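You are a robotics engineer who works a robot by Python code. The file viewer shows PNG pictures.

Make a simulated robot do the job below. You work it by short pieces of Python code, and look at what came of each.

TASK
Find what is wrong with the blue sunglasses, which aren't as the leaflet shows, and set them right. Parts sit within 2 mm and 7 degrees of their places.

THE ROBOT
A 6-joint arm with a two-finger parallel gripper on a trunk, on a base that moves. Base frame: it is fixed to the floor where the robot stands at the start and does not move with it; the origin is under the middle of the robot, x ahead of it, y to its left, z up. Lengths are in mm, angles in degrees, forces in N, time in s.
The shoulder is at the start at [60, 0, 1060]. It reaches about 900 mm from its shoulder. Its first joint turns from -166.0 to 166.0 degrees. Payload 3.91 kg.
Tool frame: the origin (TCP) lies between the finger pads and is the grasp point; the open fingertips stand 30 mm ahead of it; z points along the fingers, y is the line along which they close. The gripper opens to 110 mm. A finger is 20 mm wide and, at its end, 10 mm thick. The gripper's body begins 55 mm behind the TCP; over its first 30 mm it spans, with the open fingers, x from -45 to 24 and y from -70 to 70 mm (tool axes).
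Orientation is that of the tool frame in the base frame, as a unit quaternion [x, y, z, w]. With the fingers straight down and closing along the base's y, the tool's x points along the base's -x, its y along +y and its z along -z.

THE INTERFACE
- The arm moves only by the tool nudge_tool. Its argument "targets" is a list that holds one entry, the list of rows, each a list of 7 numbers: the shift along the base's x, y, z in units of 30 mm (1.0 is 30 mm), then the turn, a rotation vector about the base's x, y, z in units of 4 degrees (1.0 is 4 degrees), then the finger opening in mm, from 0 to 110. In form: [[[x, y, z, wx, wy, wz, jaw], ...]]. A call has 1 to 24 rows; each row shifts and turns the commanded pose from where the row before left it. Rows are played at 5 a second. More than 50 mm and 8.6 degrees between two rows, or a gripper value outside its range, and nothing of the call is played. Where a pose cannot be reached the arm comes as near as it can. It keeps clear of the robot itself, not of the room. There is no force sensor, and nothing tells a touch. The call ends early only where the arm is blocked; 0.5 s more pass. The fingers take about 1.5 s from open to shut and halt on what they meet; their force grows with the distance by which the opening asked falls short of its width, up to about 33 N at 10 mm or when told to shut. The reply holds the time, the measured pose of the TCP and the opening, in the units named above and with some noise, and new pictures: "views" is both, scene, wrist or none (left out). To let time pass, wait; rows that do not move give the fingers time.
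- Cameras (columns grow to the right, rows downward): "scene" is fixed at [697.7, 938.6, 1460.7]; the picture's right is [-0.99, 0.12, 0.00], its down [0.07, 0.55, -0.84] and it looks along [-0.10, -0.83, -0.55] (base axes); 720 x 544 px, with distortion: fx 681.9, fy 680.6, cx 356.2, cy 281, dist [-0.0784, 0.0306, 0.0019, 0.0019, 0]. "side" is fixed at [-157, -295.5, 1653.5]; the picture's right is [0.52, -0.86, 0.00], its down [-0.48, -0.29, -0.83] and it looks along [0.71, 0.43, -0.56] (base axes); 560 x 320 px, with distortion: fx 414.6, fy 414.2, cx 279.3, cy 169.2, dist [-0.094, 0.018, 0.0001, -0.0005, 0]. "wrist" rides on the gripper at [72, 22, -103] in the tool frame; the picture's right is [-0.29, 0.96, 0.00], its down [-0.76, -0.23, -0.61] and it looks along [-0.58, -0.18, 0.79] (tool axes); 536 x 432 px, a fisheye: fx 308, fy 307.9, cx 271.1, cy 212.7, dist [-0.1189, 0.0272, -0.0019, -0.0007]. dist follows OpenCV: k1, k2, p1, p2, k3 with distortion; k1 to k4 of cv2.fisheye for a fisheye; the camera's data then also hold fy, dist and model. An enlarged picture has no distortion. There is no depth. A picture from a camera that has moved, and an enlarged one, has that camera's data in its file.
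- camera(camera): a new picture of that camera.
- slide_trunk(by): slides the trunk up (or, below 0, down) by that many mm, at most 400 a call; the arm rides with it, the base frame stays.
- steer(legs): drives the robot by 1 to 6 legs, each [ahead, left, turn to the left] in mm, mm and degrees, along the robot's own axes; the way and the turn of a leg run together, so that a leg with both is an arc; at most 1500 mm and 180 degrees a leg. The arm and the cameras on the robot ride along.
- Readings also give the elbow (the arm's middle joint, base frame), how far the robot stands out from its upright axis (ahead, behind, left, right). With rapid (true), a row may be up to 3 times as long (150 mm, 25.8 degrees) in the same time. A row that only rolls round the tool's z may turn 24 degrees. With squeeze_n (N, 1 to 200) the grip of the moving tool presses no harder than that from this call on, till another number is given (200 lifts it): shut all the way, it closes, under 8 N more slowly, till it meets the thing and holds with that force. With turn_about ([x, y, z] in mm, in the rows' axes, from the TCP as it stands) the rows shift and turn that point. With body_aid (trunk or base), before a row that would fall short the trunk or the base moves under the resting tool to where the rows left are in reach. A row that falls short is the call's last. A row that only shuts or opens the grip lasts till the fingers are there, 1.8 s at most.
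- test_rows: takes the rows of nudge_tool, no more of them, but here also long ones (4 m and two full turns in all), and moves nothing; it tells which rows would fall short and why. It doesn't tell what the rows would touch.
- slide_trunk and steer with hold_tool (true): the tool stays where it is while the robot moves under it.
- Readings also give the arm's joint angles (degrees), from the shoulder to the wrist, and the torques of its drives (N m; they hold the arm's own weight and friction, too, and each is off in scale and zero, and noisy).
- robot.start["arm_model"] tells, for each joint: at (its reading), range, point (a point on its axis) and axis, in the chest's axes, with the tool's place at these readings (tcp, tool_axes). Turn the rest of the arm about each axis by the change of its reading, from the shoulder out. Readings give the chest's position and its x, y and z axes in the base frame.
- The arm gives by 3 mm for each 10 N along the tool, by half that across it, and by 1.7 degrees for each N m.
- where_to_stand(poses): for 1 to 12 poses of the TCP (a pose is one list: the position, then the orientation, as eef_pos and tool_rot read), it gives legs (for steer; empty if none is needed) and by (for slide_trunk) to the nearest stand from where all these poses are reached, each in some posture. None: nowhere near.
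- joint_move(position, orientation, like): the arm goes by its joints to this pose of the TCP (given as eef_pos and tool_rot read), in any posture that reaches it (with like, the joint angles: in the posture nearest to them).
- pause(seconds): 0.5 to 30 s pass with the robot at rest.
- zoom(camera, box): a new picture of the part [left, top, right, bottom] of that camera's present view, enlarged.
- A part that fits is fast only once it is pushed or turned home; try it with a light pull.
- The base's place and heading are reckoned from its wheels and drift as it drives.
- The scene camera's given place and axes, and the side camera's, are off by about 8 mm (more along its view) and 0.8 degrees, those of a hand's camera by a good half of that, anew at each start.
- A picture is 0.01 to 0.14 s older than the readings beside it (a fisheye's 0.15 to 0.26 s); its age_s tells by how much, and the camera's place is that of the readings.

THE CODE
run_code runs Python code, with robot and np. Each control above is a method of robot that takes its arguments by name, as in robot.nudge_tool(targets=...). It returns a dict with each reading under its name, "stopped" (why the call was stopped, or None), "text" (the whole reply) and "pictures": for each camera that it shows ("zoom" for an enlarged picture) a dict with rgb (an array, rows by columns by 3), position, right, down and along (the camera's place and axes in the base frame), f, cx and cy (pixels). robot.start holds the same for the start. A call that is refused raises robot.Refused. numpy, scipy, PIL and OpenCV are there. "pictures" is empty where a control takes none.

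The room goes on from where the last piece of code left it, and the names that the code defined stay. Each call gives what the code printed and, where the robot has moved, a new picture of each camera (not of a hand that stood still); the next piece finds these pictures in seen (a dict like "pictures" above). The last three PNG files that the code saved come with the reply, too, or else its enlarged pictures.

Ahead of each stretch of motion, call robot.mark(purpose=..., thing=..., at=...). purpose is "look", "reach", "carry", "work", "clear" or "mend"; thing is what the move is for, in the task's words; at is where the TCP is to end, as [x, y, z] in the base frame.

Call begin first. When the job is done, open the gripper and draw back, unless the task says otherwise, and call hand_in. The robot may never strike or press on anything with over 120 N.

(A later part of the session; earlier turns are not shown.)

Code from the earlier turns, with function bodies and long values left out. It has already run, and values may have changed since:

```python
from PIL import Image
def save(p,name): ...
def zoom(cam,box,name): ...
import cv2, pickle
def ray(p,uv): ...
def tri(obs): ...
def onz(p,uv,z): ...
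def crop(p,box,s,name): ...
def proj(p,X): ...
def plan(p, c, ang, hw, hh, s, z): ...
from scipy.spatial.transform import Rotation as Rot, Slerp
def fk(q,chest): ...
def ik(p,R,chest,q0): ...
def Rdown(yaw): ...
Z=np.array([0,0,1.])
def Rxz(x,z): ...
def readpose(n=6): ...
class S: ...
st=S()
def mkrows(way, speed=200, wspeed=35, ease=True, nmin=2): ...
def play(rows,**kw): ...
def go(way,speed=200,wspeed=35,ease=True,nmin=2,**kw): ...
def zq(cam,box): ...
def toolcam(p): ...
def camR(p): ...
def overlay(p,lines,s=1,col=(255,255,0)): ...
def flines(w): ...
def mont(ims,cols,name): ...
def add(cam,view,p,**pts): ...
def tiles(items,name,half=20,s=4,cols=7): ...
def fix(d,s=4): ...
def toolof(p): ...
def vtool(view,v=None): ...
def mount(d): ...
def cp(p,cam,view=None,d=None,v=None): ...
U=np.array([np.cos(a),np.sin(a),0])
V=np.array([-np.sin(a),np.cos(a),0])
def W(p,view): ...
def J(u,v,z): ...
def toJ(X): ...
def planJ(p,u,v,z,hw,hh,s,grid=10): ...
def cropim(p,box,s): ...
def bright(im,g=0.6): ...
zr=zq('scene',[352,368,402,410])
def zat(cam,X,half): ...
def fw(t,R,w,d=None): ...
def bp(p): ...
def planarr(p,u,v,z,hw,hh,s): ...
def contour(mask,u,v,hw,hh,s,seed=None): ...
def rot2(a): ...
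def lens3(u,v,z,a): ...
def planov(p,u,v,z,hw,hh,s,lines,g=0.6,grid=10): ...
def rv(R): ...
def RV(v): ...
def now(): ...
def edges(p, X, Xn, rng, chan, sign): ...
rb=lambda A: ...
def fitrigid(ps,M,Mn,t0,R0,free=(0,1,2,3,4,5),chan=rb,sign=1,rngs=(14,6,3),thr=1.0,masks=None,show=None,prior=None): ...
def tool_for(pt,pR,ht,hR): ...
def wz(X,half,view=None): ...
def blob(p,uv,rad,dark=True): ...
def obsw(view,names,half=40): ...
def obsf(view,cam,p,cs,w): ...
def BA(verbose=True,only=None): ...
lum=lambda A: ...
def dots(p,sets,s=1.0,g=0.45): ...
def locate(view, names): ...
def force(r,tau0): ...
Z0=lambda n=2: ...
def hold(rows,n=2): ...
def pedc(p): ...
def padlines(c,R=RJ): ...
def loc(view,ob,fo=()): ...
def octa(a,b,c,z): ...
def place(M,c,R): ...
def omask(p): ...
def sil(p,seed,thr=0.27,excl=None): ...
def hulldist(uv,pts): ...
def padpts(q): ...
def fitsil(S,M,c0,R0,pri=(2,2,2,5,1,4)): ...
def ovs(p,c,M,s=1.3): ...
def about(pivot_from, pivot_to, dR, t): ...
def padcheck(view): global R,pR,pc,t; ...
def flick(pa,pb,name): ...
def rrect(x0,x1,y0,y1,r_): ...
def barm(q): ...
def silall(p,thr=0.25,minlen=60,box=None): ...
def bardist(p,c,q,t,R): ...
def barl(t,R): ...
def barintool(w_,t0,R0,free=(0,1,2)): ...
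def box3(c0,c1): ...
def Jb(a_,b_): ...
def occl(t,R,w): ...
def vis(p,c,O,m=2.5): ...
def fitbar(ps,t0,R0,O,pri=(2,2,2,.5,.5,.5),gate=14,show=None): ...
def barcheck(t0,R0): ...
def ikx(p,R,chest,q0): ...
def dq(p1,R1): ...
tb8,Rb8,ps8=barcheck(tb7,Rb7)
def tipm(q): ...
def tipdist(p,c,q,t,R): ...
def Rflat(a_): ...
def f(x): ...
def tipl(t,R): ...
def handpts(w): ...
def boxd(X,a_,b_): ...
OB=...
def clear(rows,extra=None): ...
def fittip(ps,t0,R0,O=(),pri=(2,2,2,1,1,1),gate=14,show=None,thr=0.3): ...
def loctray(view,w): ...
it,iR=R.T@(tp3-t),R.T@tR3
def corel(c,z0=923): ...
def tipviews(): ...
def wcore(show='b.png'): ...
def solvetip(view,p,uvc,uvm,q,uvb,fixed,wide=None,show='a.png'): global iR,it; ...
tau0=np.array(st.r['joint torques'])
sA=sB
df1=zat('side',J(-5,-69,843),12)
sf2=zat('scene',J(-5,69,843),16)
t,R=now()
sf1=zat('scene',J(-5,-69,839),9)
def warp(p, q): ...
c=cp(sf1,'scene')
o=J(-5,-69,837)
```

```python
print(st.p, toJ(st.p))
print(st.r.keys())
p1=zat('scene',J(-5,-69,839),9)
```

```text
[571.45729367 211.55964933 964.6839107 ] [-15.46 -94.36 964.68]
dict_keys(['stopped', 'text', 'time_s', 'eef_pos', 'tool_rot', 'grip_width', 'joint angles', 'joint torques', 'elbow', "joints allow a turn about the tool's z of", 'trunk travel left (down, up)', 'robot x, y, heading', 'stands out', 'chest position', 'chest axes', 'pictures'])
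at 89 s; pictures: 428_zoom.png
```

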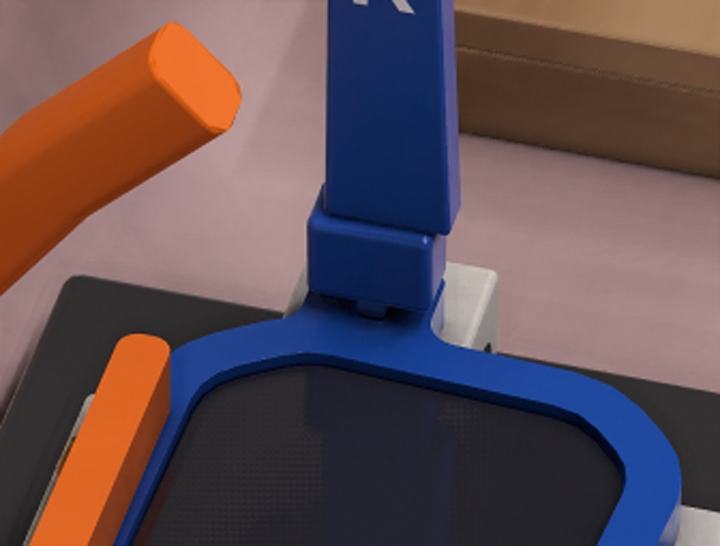

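```python
pa=zat('scene',J(-5,-20,900),90)
pb=zat('side',J(-5,-69,839),8)
w=warp(zr,p1)
mont([bright(Image.fromarray(w['rgb']),0.6),bright(Image.fromarray(p1['rgb']),0.6)],2,'a.png')
Image.fromarray(pa['rgb']).save('b.png')
bright(Image.fromarray(pb['rgb']),0.6).save('c.png')
print(force(st.r,tau0))
```

```text
[ 0.6 -0.8 -1. ]
at 89 s; pictures: a.png, b.png, c.png
```

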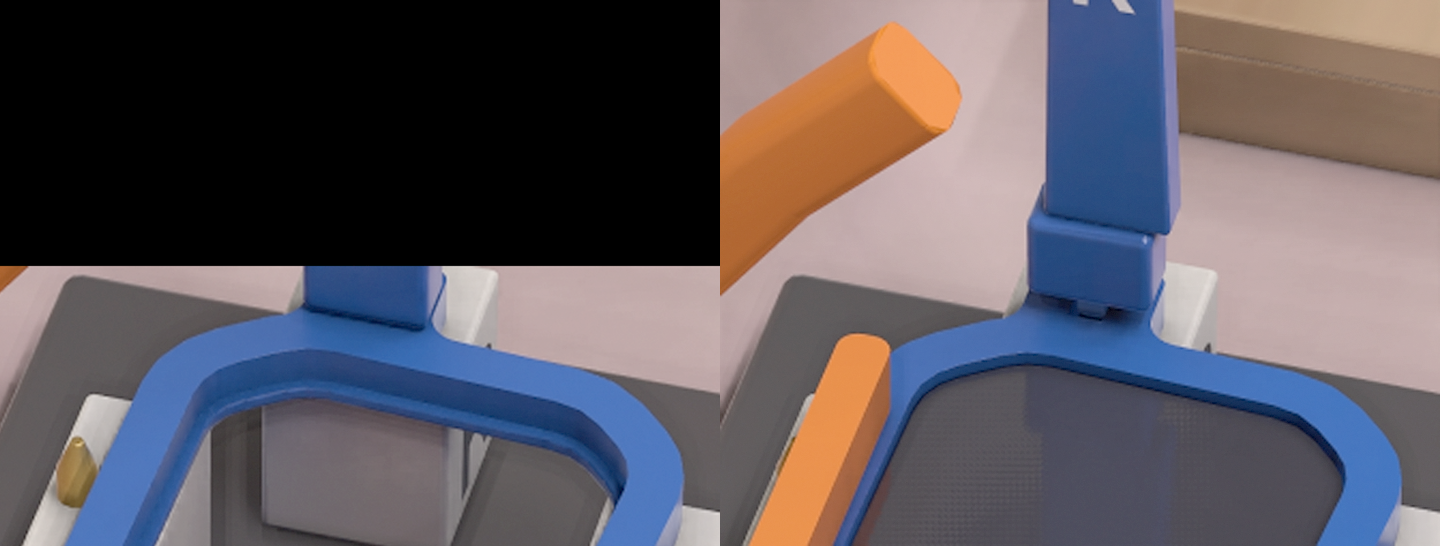

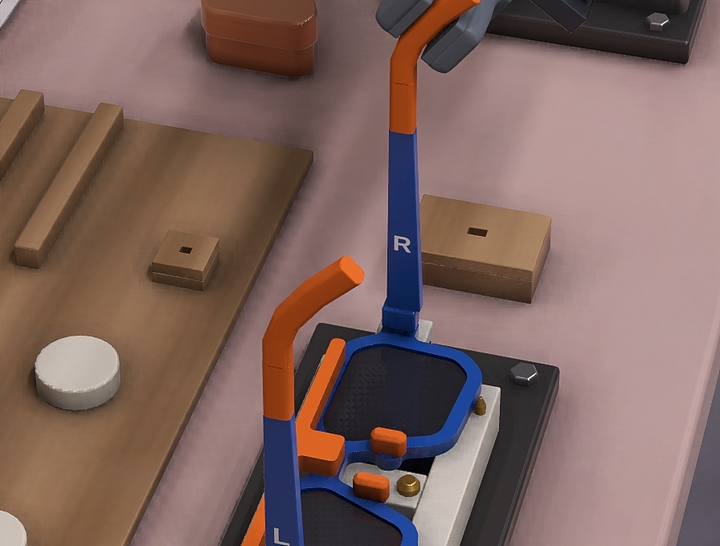

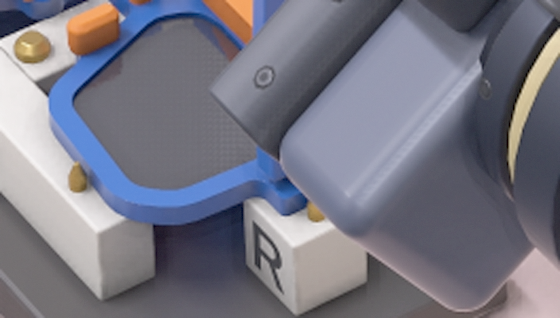

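```python
tgt=J(-15.2,-94.3,961.2)
robot.mark(purpose='mend',thing='right temple of the blue sunglasses',at=[float(x) for x in J(-15.2,-94.6,955)])
r=play(hold(mkrows([(tgt,st.R,0)],speed=6),2),squeeze_n=30)
print(force(r,tau0))
p2=zat('scene',J(-5,-69,839),9)
mont([bright(Image.fromarray(w['rgb']),0.6),bright(Image.fromarray(p2['rgb']),0.6)],2,'a.png')
```

```text
t 90.7 cmd [571.72 211.51 961.2 ] meas [572.4 210.4 963.5] err [ 0.68 -1.11  2.3 ] rot err [-0.08  0.23  0.3 ] grip 8.7 stopped None
  q [24.5, 69.4, 0.0, 95.8, 89.2, 90.6, 158.4] tau [-0.44, -16.8, -0.62, -0.75, 0.15, 0.68, 0.01]
[ 0.3 -0.1  2.2]
at 91 s; pictures: scene, wrist, side, a.png
```

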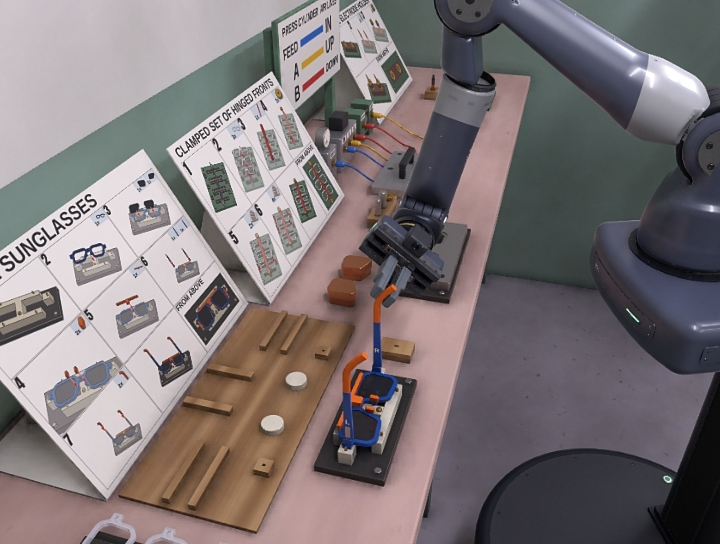

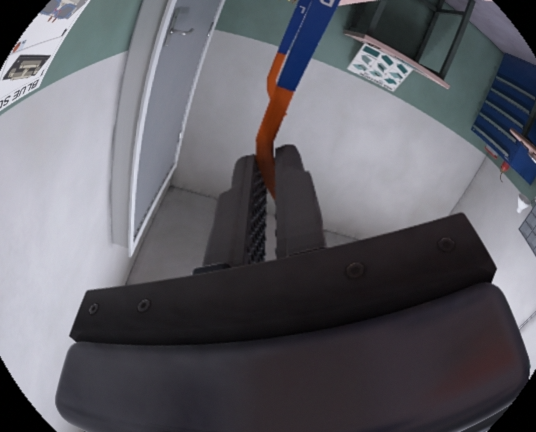

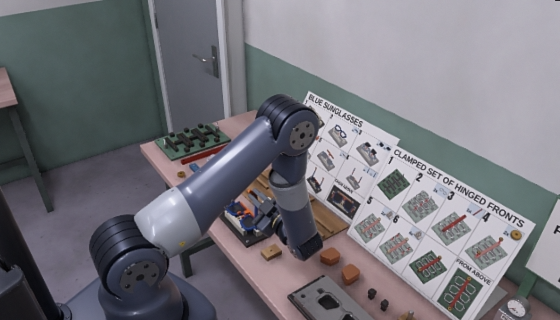

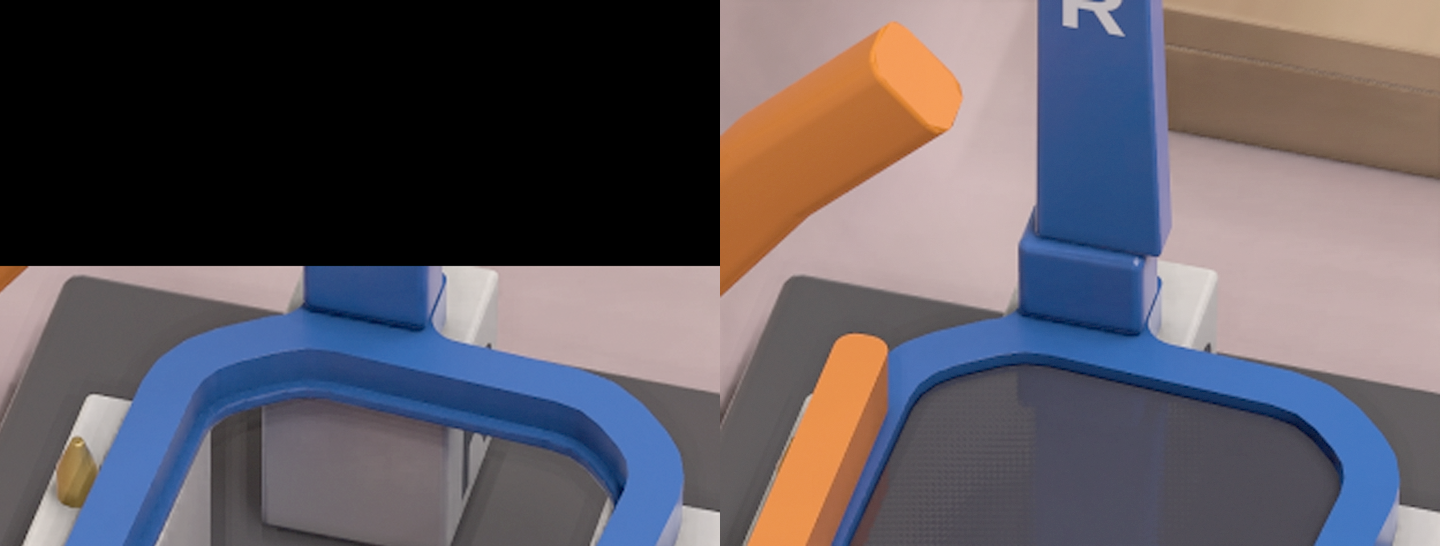

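```python
tgt=J(-15.3,-94.7,954.8)
r=play(hold(mkrows([(tgt,st.R,0)],speed=8),2),squeeze_n=30)
print(force(r,tau0))
p3=zat('scene',J(-5,-69,839),9)
pw=zat('scene',J(-5,-50,900),80)
mont([bright(Image.fromarray(p2['rgb']),0.6),bright(Image.fromarray(p3['rgb']),0.6)],2,'a.png')
Image.fromarray(pw['rgb']).save('b.png')
```

```text
t 92.6 cmd [571.47 211.18 954.8 ] meas [573.6 209.2 962.7] err [ 2.13 -1.98  7.9 ] rot err [ 0.97 -0.74  0.22] grip 8.7 stopped None
  q [24.4, 70.6, 0.0, 95.0, 89.6, 91.8, 157.6] tau [-0.84, -8.67, -0.4, 0.46, -1.03, -4.23, 0.13]
[ 0.  -1.3 24.2]
at 93 s; pictures: scene, wrist, side, a.png, b.png
```

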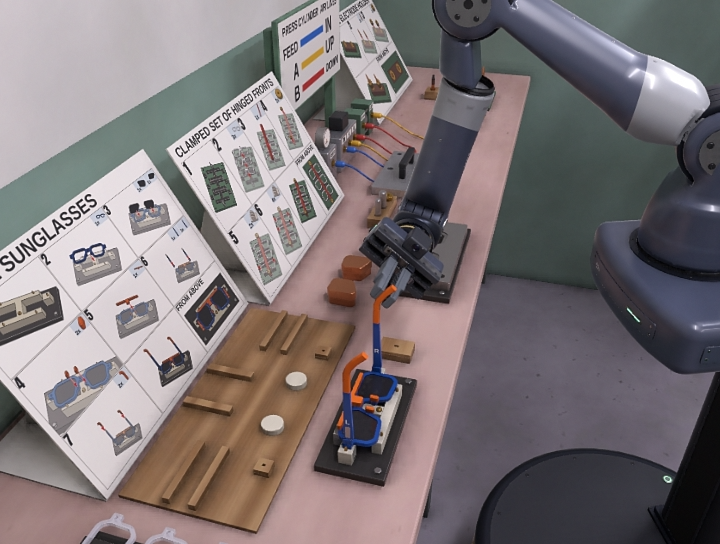

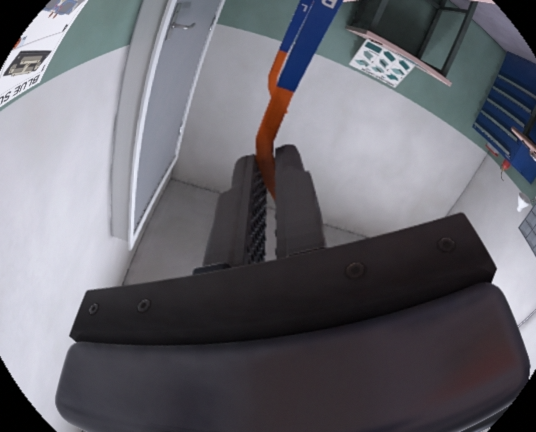

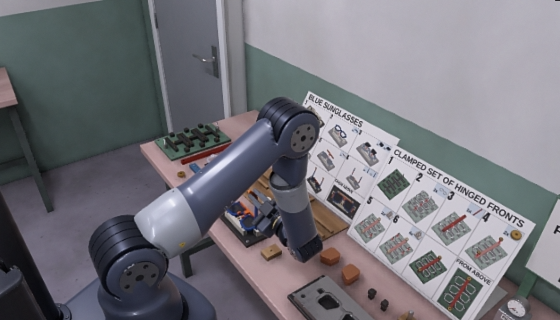

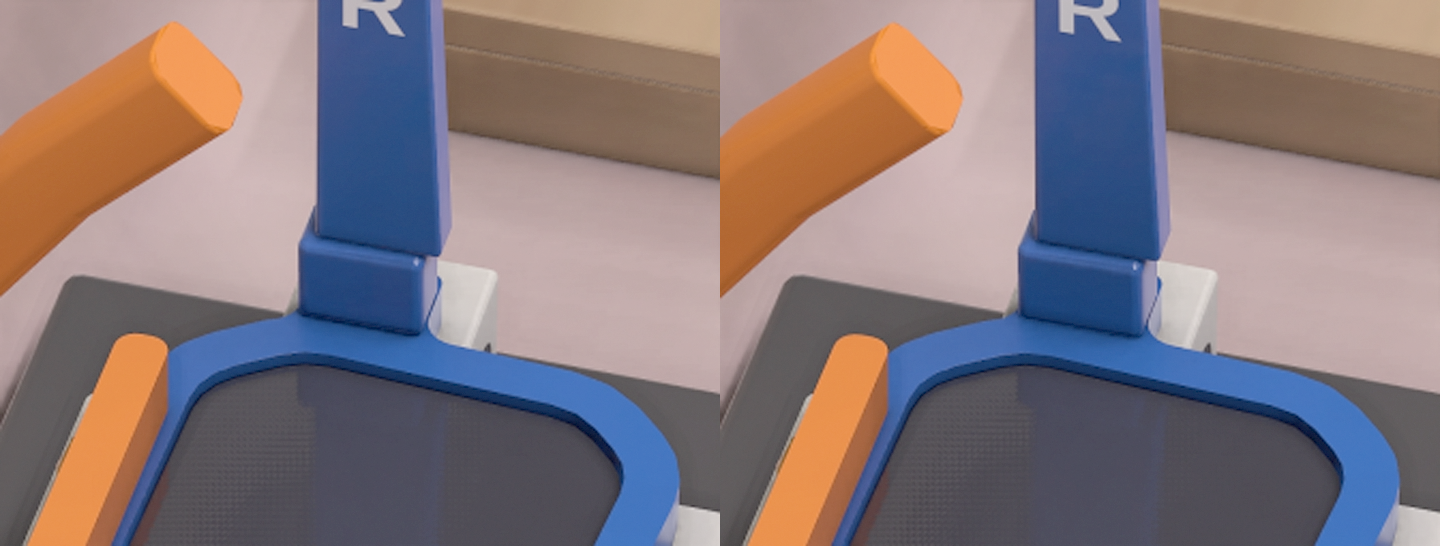

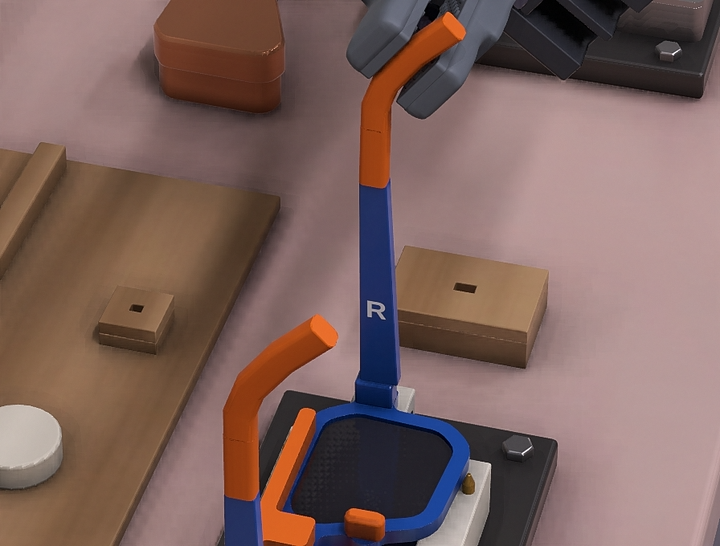

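```python
tgt=J(-15.3,-94.3,963.4)
robot.mark(purpose='work',thing='right temple of the blue sunglasses',at=[float(x) for x in tgt])
r=play(hold(mkrows([(tgt,st.R,0)],speed=10),2),squeeze_n=30)
print(force(r,tau0))
p4=zat('scene',J(-5,-69,839),9)
pw4=zat('scene',J(-5,-50,900),80)
mont([bright(Image.fromarray(p3['rgb']),0.6),bright(Image.fromarray(p4['rgb']),0.6)],2,'a.png')
flick(p3,p4,'b.png');flick(pw,pw4,'c.png')
```

```text
t 94.5 cmd [571.63 211.55 963.4 ] meas [572.  210.5 965.9] err [ 0.37 -1.05  2.5 ] rot err [-0.17  0.36  0.26] grip 8.7 stopped None
  q [24.5, 69.0, 0.0, 96.2, 89.2, 90.4, 158.4] tau [-0.6, -17.26, -0.6, -1.34, 0.26, 1.29, -0.03]
[-0.5 -0.9  0.8]
at 95 s; pictures: scene, wrist, side, a.png, b.png, c.png
```

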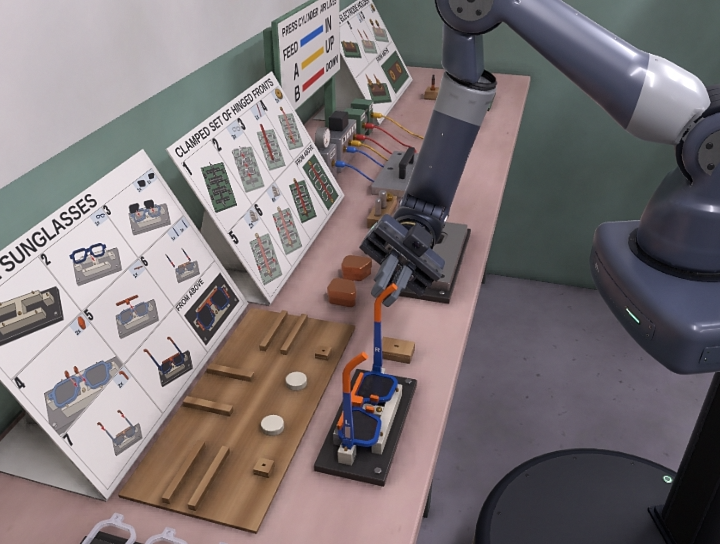

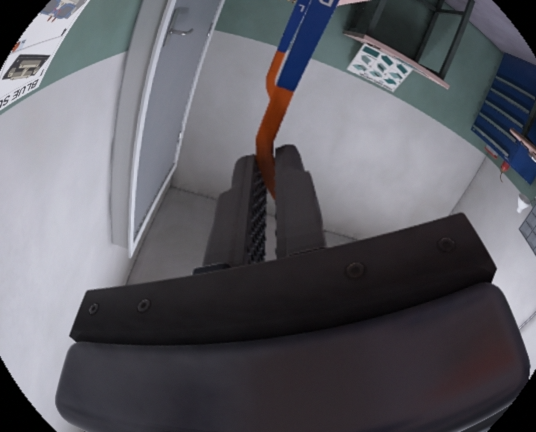

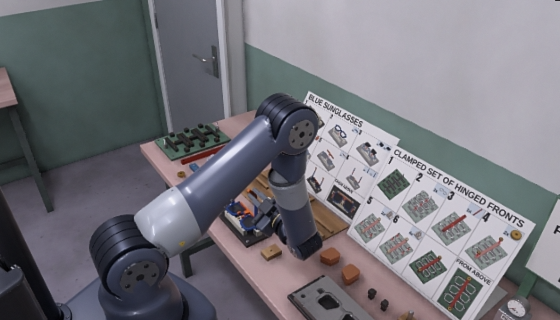

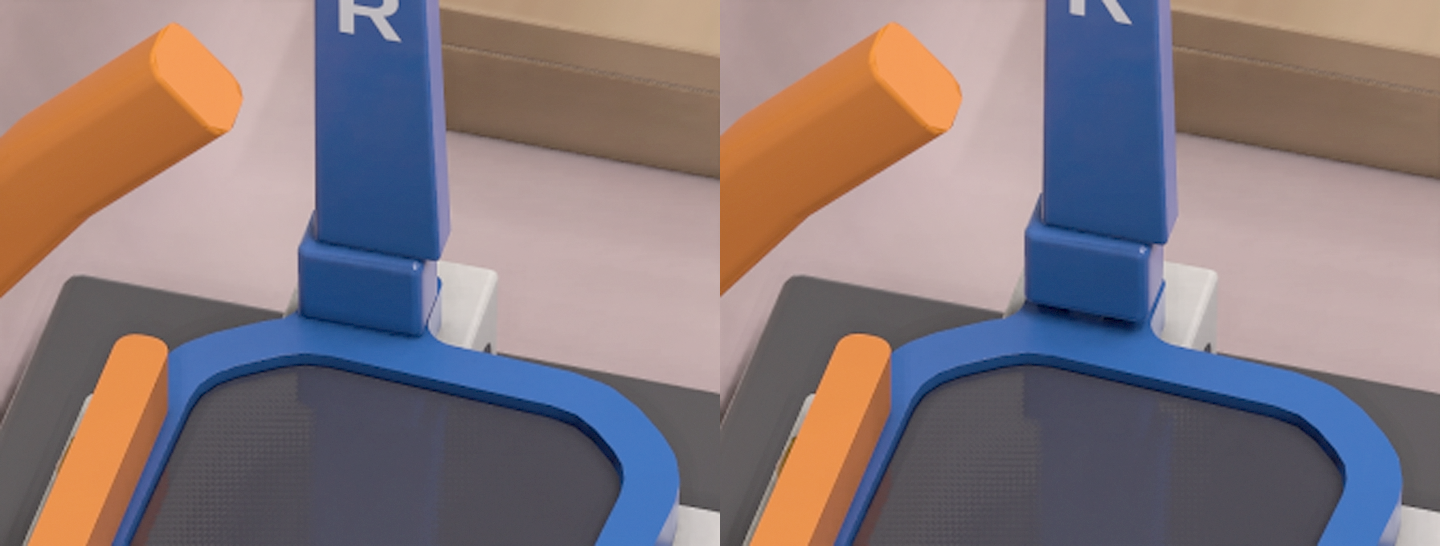

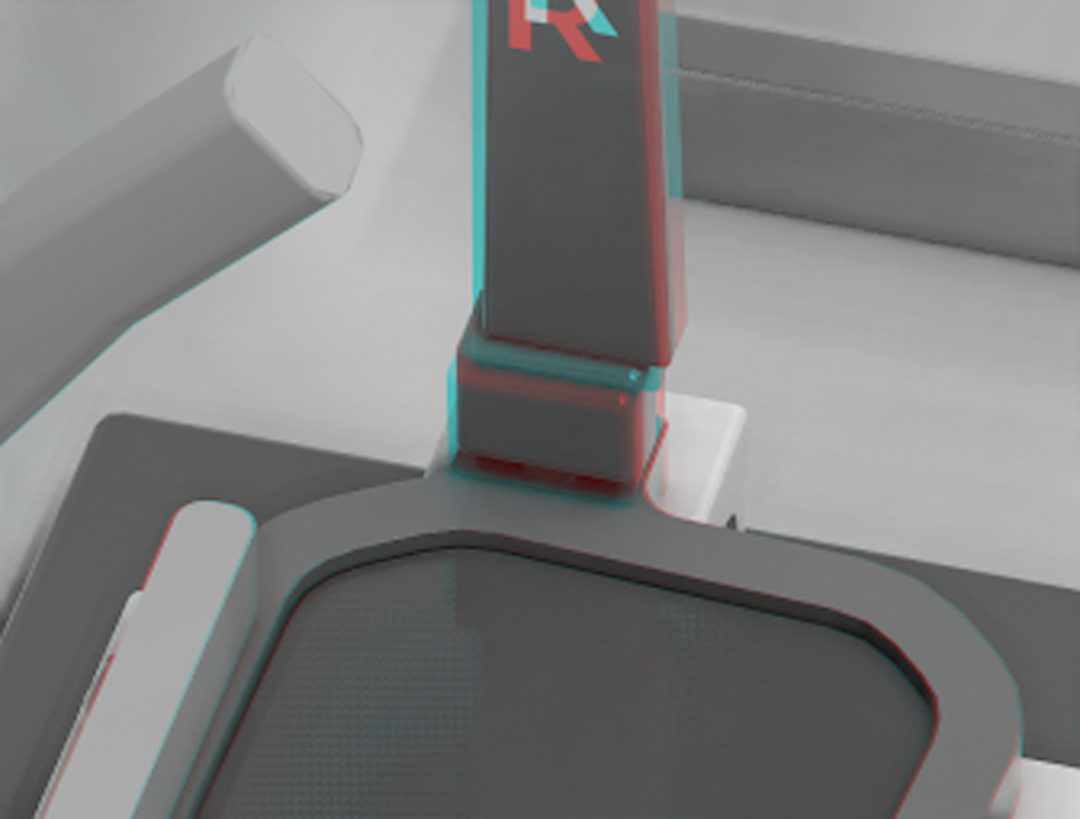

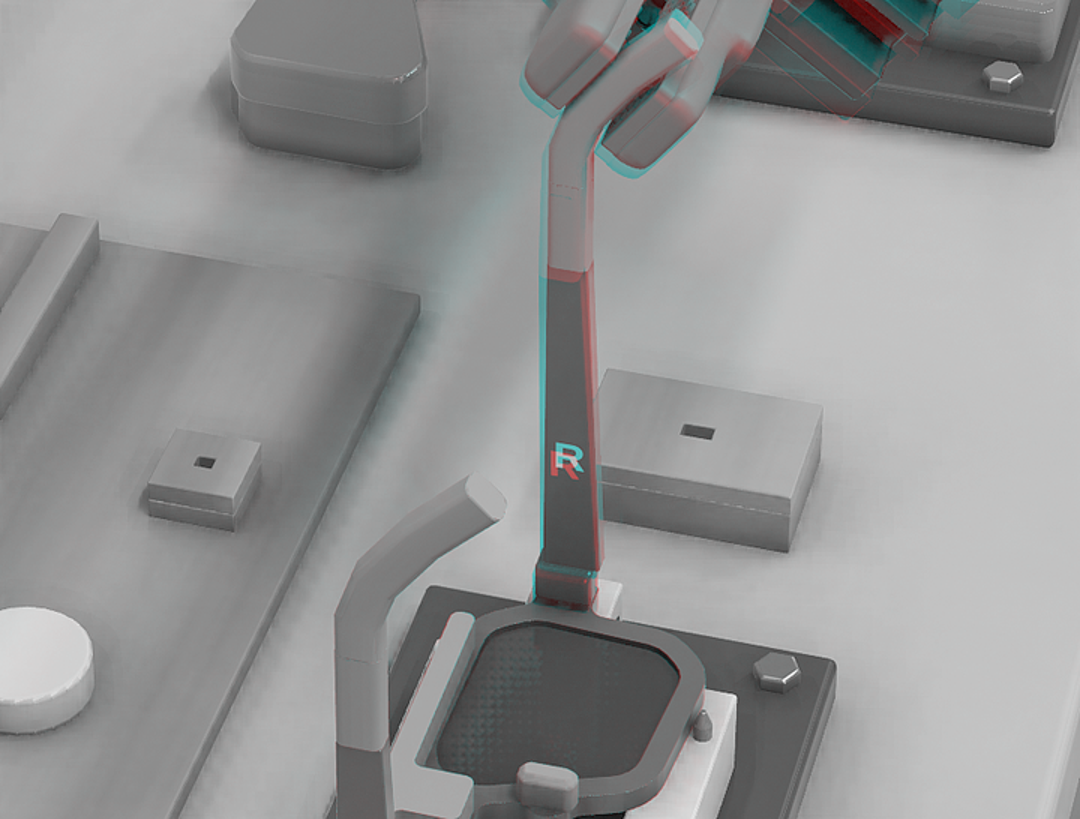

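```python
qa=zat('scene',J(-5,69.6,845),12)
qb=zat('scene',J(-5,-69.3,845),12)
mont([bright(Image.fromarray(qa['rgb']),0.6),bright(Image.fromarray(qb['rgb']),0.6)],2,'a.png')
l1=zq('scene',[150,235,225,292]);l2=zq('scene',[140,335,215,392])
l3=zq('scene',[90,395,165,452]);l4=zq('scene',[175,270,250,340])
mont([Image.fromarray(x['rgb']) for x in (l1,l2,l3,l4)],2,'b.png')
l5=zq('side',[295,90,400,230])
Image.fromarray(l5['rgb']).save('c.png')
```

```text
at 95 s; pictures: a.png, b.png, c.png
```

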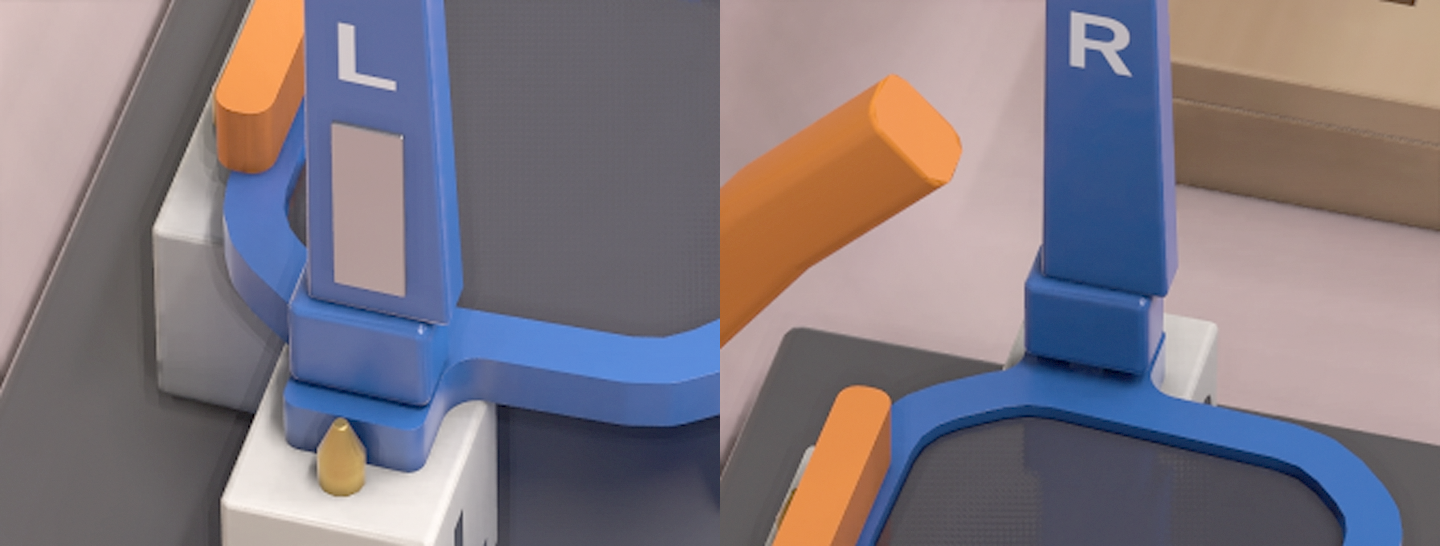

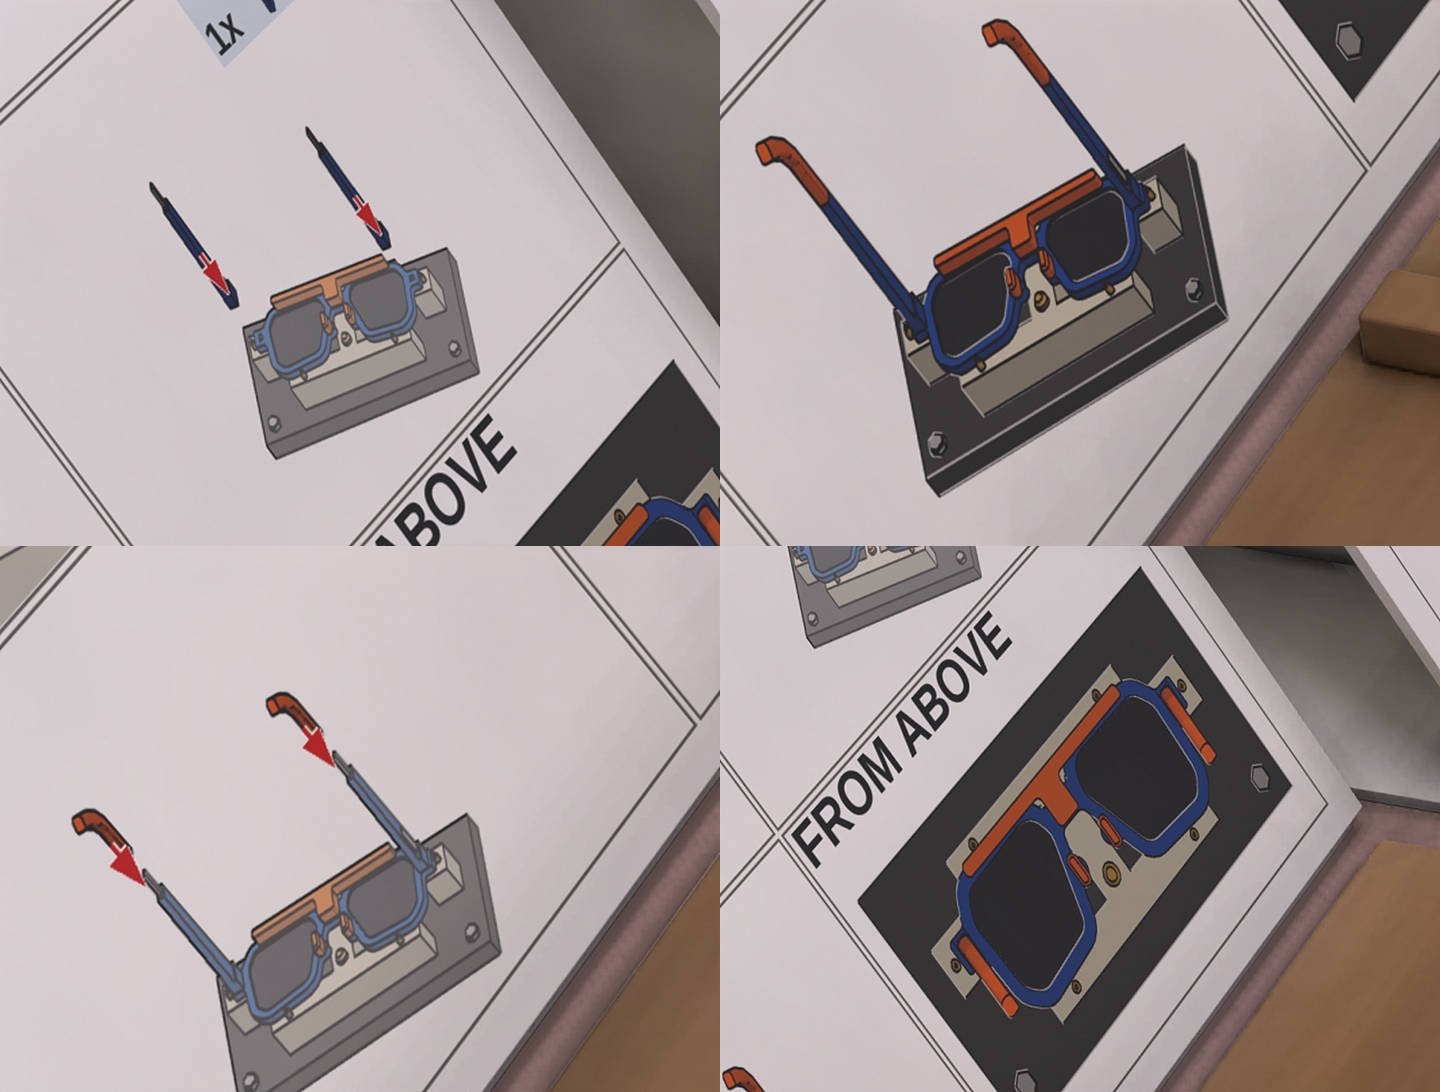

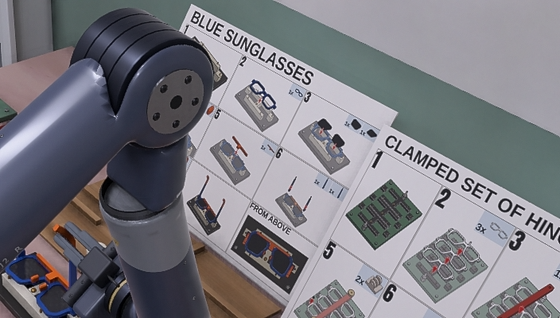

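```python
import os,glob
fs=sorted(glob.glob('/workdir/runs/start0/*.png'),key=os.path.getmtime)
print(os.getcwd(),len(fs)); print([os.path.basename(f) for f in fs[-70:]])
pv=[k for k,v in globals().items() if isinstance(v,dict) and 'rgb' in v]
print(pv)
for p,R,r_ in st.log[-12:]:
    print(r_['time_s'],toJ(p),toJ(np.array(r_['eef_pos'])),force(r_,tau0),r_['grip_width'],np.degrees(Rot.from_matrix(Rot.from_quat(r_['tool_rot']).as_matrix()@R.T).as_rotvec()).round(2))
```

```text
/workdir/runs/start0 7
['l1.png', 'l2.png', 'l3.png', 'x.png', 'a.png', 'b.png', 'c.png']
['z1', 'z2', 'z3', 'za', 'zb', 'zc', 'zd', 'ze', 'zf', 's1', 's2', 's3', 'l1', 'l2', 'l3', 'g1', 'g2', 'g3', 'w0', 'g', 'w1', 'w1b', 'w1c', 'w1d', 'w1full', 'w2a', 'w2b', 'w2c', 'w2d', 'w2e', 'w2full', 'lf', 'zl', 'zr', 'zs', 'w3a', 'w3b', 'w3c', 'w3d', 'w3e', 'd3', 's4', 'w4', 'w5', 's5', 'w6', 's6', 'w6z', 's6z', 'w7', 's7', 'pa', 'w8', 's8', 'w9', 's9', 's9b', 'wa', 'sa', 'da', 'wped', 'wtip', 'wjig', 'stip', 'wb', 'sb', 'wc', 'sc', 'wd', 'sd', 'dd', 'wp', 'c', 'p1', 'we', 'se', 'wf', 'sf', 'df', 'wg', 'sg', 'wh', 'sh', 'dh', 'sA', 'sB', 'si', 'sj', 'dj', 'sk', 'dk', 'db', 'wk', 'wc_', 'wl', 'sl', 'dl', 'wh_', 'wm', 'sm', 'dm', 'sc_', 'wn', 'sn', 'dn', 'dh_', 'sh_', 'sn2', 'dn2', 'dn3', 'p2', 'sp', 'dp', 'wq', 'dtip', 'wtip2', 'sL', 'sR', 'dR', 'wr', 'sr', 'dr', 'wb_', 'ws', 'ss', 'ds', 'wt', 'qa', 'qb', 'wu', 'su', 'du', 'wp1', 'wq1', 'ww', 'su2', 'wv', 'sf1', 'df1', 'sf2', 'pb', 'w', 'p3', 'pw', 'p4', 'pw4', 'l4', 'l5']
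72.4 [143.3  64.8 834.1] [144.3   64.74 835.4 ] [-7.  -3.4 -4.5] 8.7 [-0.04 -0.13  0.03]
79.3 [  -2.8   -95.4  1009.18] [  -1.89  -95.49 1009.3 ] [-4.3 -2.6 -1.3] 8.6 [-0.05  0.06  0.21]
81.0 [-13.34 -96.38 992.14] [-12.21 -96.52 993.2 ] [-0.8 -0.8 -0.2] 8.6 [-0.24  0.33  0.25]
82.7 [-15.21 -95.06 983.28] [-15.49 -96.72 986.3 ] [ 0.  -0.5 -0.4] 8.7 [-0.17  0.36  0.26]
83.8 [-15.46 -93.41 981.88] [-14.53 -94.9  983.8 ] [0. 0. 0.] 8.7 [-0.17  0.36  0.26]
85.1 [-15.36 -93.66 976.38] [-14.98 -94.11 978.3 ] [ 0.3 -0.2 -0.5] 8.7 [-0.17  0.36  0.26]
86.8 [-15.46 -93.96 962.08] [-13.54 -96.98 964.9 ] [ 0.  -0.9  4.3] 8.7 [0.01 0.13 0.15]
87.9 [-15.66 -94.26 958.08] [-14.48 -96.29 963.3 ] [ 0.4 -0.5 10.8] 8.7 [ 0.21 -0.32  0.2 ]
89.2 [-15.46 -94.36 964.68] [-14.45 -95.84 966.7 ] [ 0.6 -0.8 -1. ] 8.7 [-0.11  0.45  0.14]
90.7 [-15.2 -94.3 961.2] [-14.14 -95.06 963.5 ] [ 0.3 -0.1  2.2] 8.7 [-0.08  0.23  0.3 ]
92.6 [-15.3 -94.7 954.8] [-12.56 -95.69 962.7 ] [ 0.  -1.3 24.2] 8.7 [ 0.97 -0.74  0.22]
94.5 [-15.3 -94.3 963.4] [-14.54 -95.12 965.9 ] [-0.5 -0.9  0.8] 8.7 [-0.17  0.36  0.26]
at 95 s; pictures: none, as the robot has not moved
```

```python
def dirpix(p,X):
    d=np.array(X)-np.array(p['position']);z=d@np.array(p['along'])
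    return np.array([p['cx']+p['f']*(d@np.array(p['right']))/z,p['cy']+p['f']*(d@np.array(p['down']))/z])
X=J(-5,-69,839);c=[]
for k in pv:
    p=globals()[k]
    try:
        if np.linalg.norm(np.array(p['position'])-np.array(p1['position']))<5:
            uv=dirpix(p,X);H_,W_=p['rgb'].shape[:2]
            if 0<uv[0]<W_ and 0<uv[1]<H_: c.append(k);print(k,round(p['f']),uv.round())
    except Exception as e: pass
```

```text
z2 1944 [330. 206.]
za 3072 [358.  32.]
zc 4125 [266. 437.]
s1 4125 [296. 407.]
zr 8814 [262.  53.]
s6 5439 [348. 137.]
s6z 8057 [306. 179.]
s7 7659 [320. 116.]
pa 2716 [370. 337.]
s8 7659 [320. 116.]
s9 7659 [320. 116.]
s9b 7659 [320. 116.]
p1 10162 [262. 328.]
sA 3498 [342. 397.]
sB 3498 [342. 397.]
sn 5063 [453.  75.]
p2 10162 [262. 328.]
sL 8620 [556. 268.]
qb 10162 [262. 380.]
sf1 10162 [262. 328.]
w 10162 [262. 328.]
p3 10162 [262. 328.]
pw 3061 [344. 406.]
p4 10162 [262. 328.]
pw4 3061 [344. 406.]
at 95 s; pictures: none, as the robot has not moved
```

```python
from PIL import ImageDraw
ims=[]
for k in ['zr','s7','s9b','sL','sf1','p2','p3','p4']:
    q=warp(globals()[k],p1)['rgb'][200:380,260:500]
    im=bright(Image.fromarray(q),0.55).resize((480,360),Image.BICUBIC);ImageDraw.Draw(im).text((5,5),k,fill=(255,255,0));ims.append(im)
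mont(ims,4,'a.png')
```

```text
at 95 s; pictures: a.png
```

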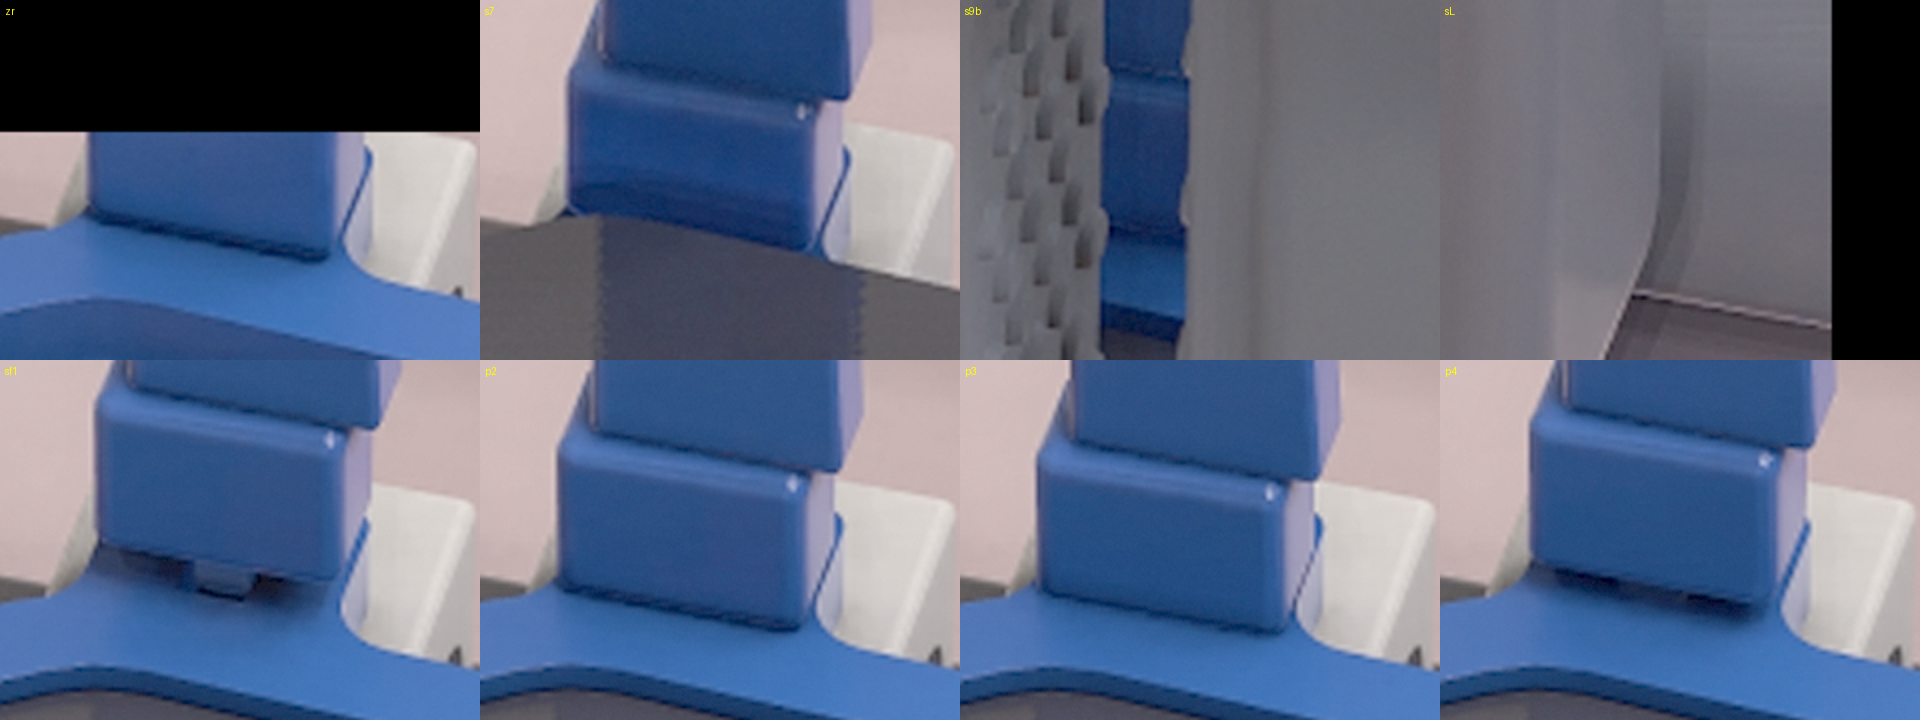

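```python
print(OB)
print('tool axes in J (cols x,y,z)\n',(np.array([U,V,Z])@st.R).round(3))
print(it,iR)
print(st.r['text'])
```

```text
{'Ltemple': ((-12, 66.5, 836), (1, 73.5, 960)), 'Ltip': ((-37, 66.5, 950), (1, 73.5, 987)), 'Rtemple': ((-12, -73, 836), (1, -66.5, 941)), 'leaflet': ((240, -900, 800), (400, 500, 1150)), 'bench': ((-110, -900, 700), (400, 500, 818))}
tool axes in J (cols x,y,z)
 [[ 0.596 -0.803  0.015]
 [-0.002  0.017  1.   ]
 [-0.803 -0.596  0.008]]
[38.72000243 18.35465843 26.81404751] [[ 0.59339568 -0.00561549 -0.80489132]
 [-0.80458635  0.02425635 -0.59334007]
 [ 0.02285562  0.99969     0.00987547]]
time_s: 94.5
eef_pos: [572.0, 210.5, 965.9]
tool_rot: [-0.551, 0.441, 0.183, 0.684]
grip_width: 8.7
joint angles: [24.5, 69.0, 0.0, 96.2, 89.2, 90.4, 158.4]
joint torques: [-0.6, -17.26, -0.6, -1.34, 0.26, 1.29, -0.03]
elbow: [436.1, 44.7, 1298.0]
joints allow a turn about the tool's z of: [10.0, -330.0]
trunk travel left (down, up): [-580.0, 10.0]
robot x, y, heading: [76.6, 184.8, -0.4]
stands out: [527.0, 296.0, 296.0, 296.0]
chest position: [78.6, 182.4, 1139.4]
chest axes: [[1.0, -0.0024, -0.0009], [0.0024, 1.0, 0.0], [0.0009, 0.0, 1.0]]
at 95 s; pictures: none, as the robot has not moved
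```

```python
tgt=J(-15.2,-94.3,960.8)
robot.mark(purpose='mend',thing='right temple of the blue sunglasses',at=[float(x) for x in tgt])
rows=hold(mkrows([(tgt,st.R,0)],speed=8),1)+[[0,0,0,0,0,0,16.0]]
r=play(hold(rows,2))
print(force(r,tau0))
p5=zat('scene',J(-5,-69,839),9)
pw5=zat('scene',J(-5,-50,900),80)
mont([bright(Image.fromarray(p2['rgb']),0.6),bright(Image.fromarray(p5['rgb']),0.6)],2,'a.png')
flick(pw,pw5,'b.png');Image.fromarray(pw5['rgb']).save('c.png')
```

```text
t 96.4 cmd [571.72 211.51 960.8 ] meas [572.2 210.1 962.7] err [ 0.48 -1.41  1.9 ] rot err [0.12 0.3  0.11] grip 15.7 stopped None
  q [24.4, 69.7, 0.0, 95.7, 89.3, 90.6, 158.2] tau [-0.57, -17.96, -0.42, -0.77, 0.26, 1.22, -0.01]
[ 0.6 -0.3 -0.9]
at 96 s; pictures: scene, wrist, side, a.png, b.png, c.png
```

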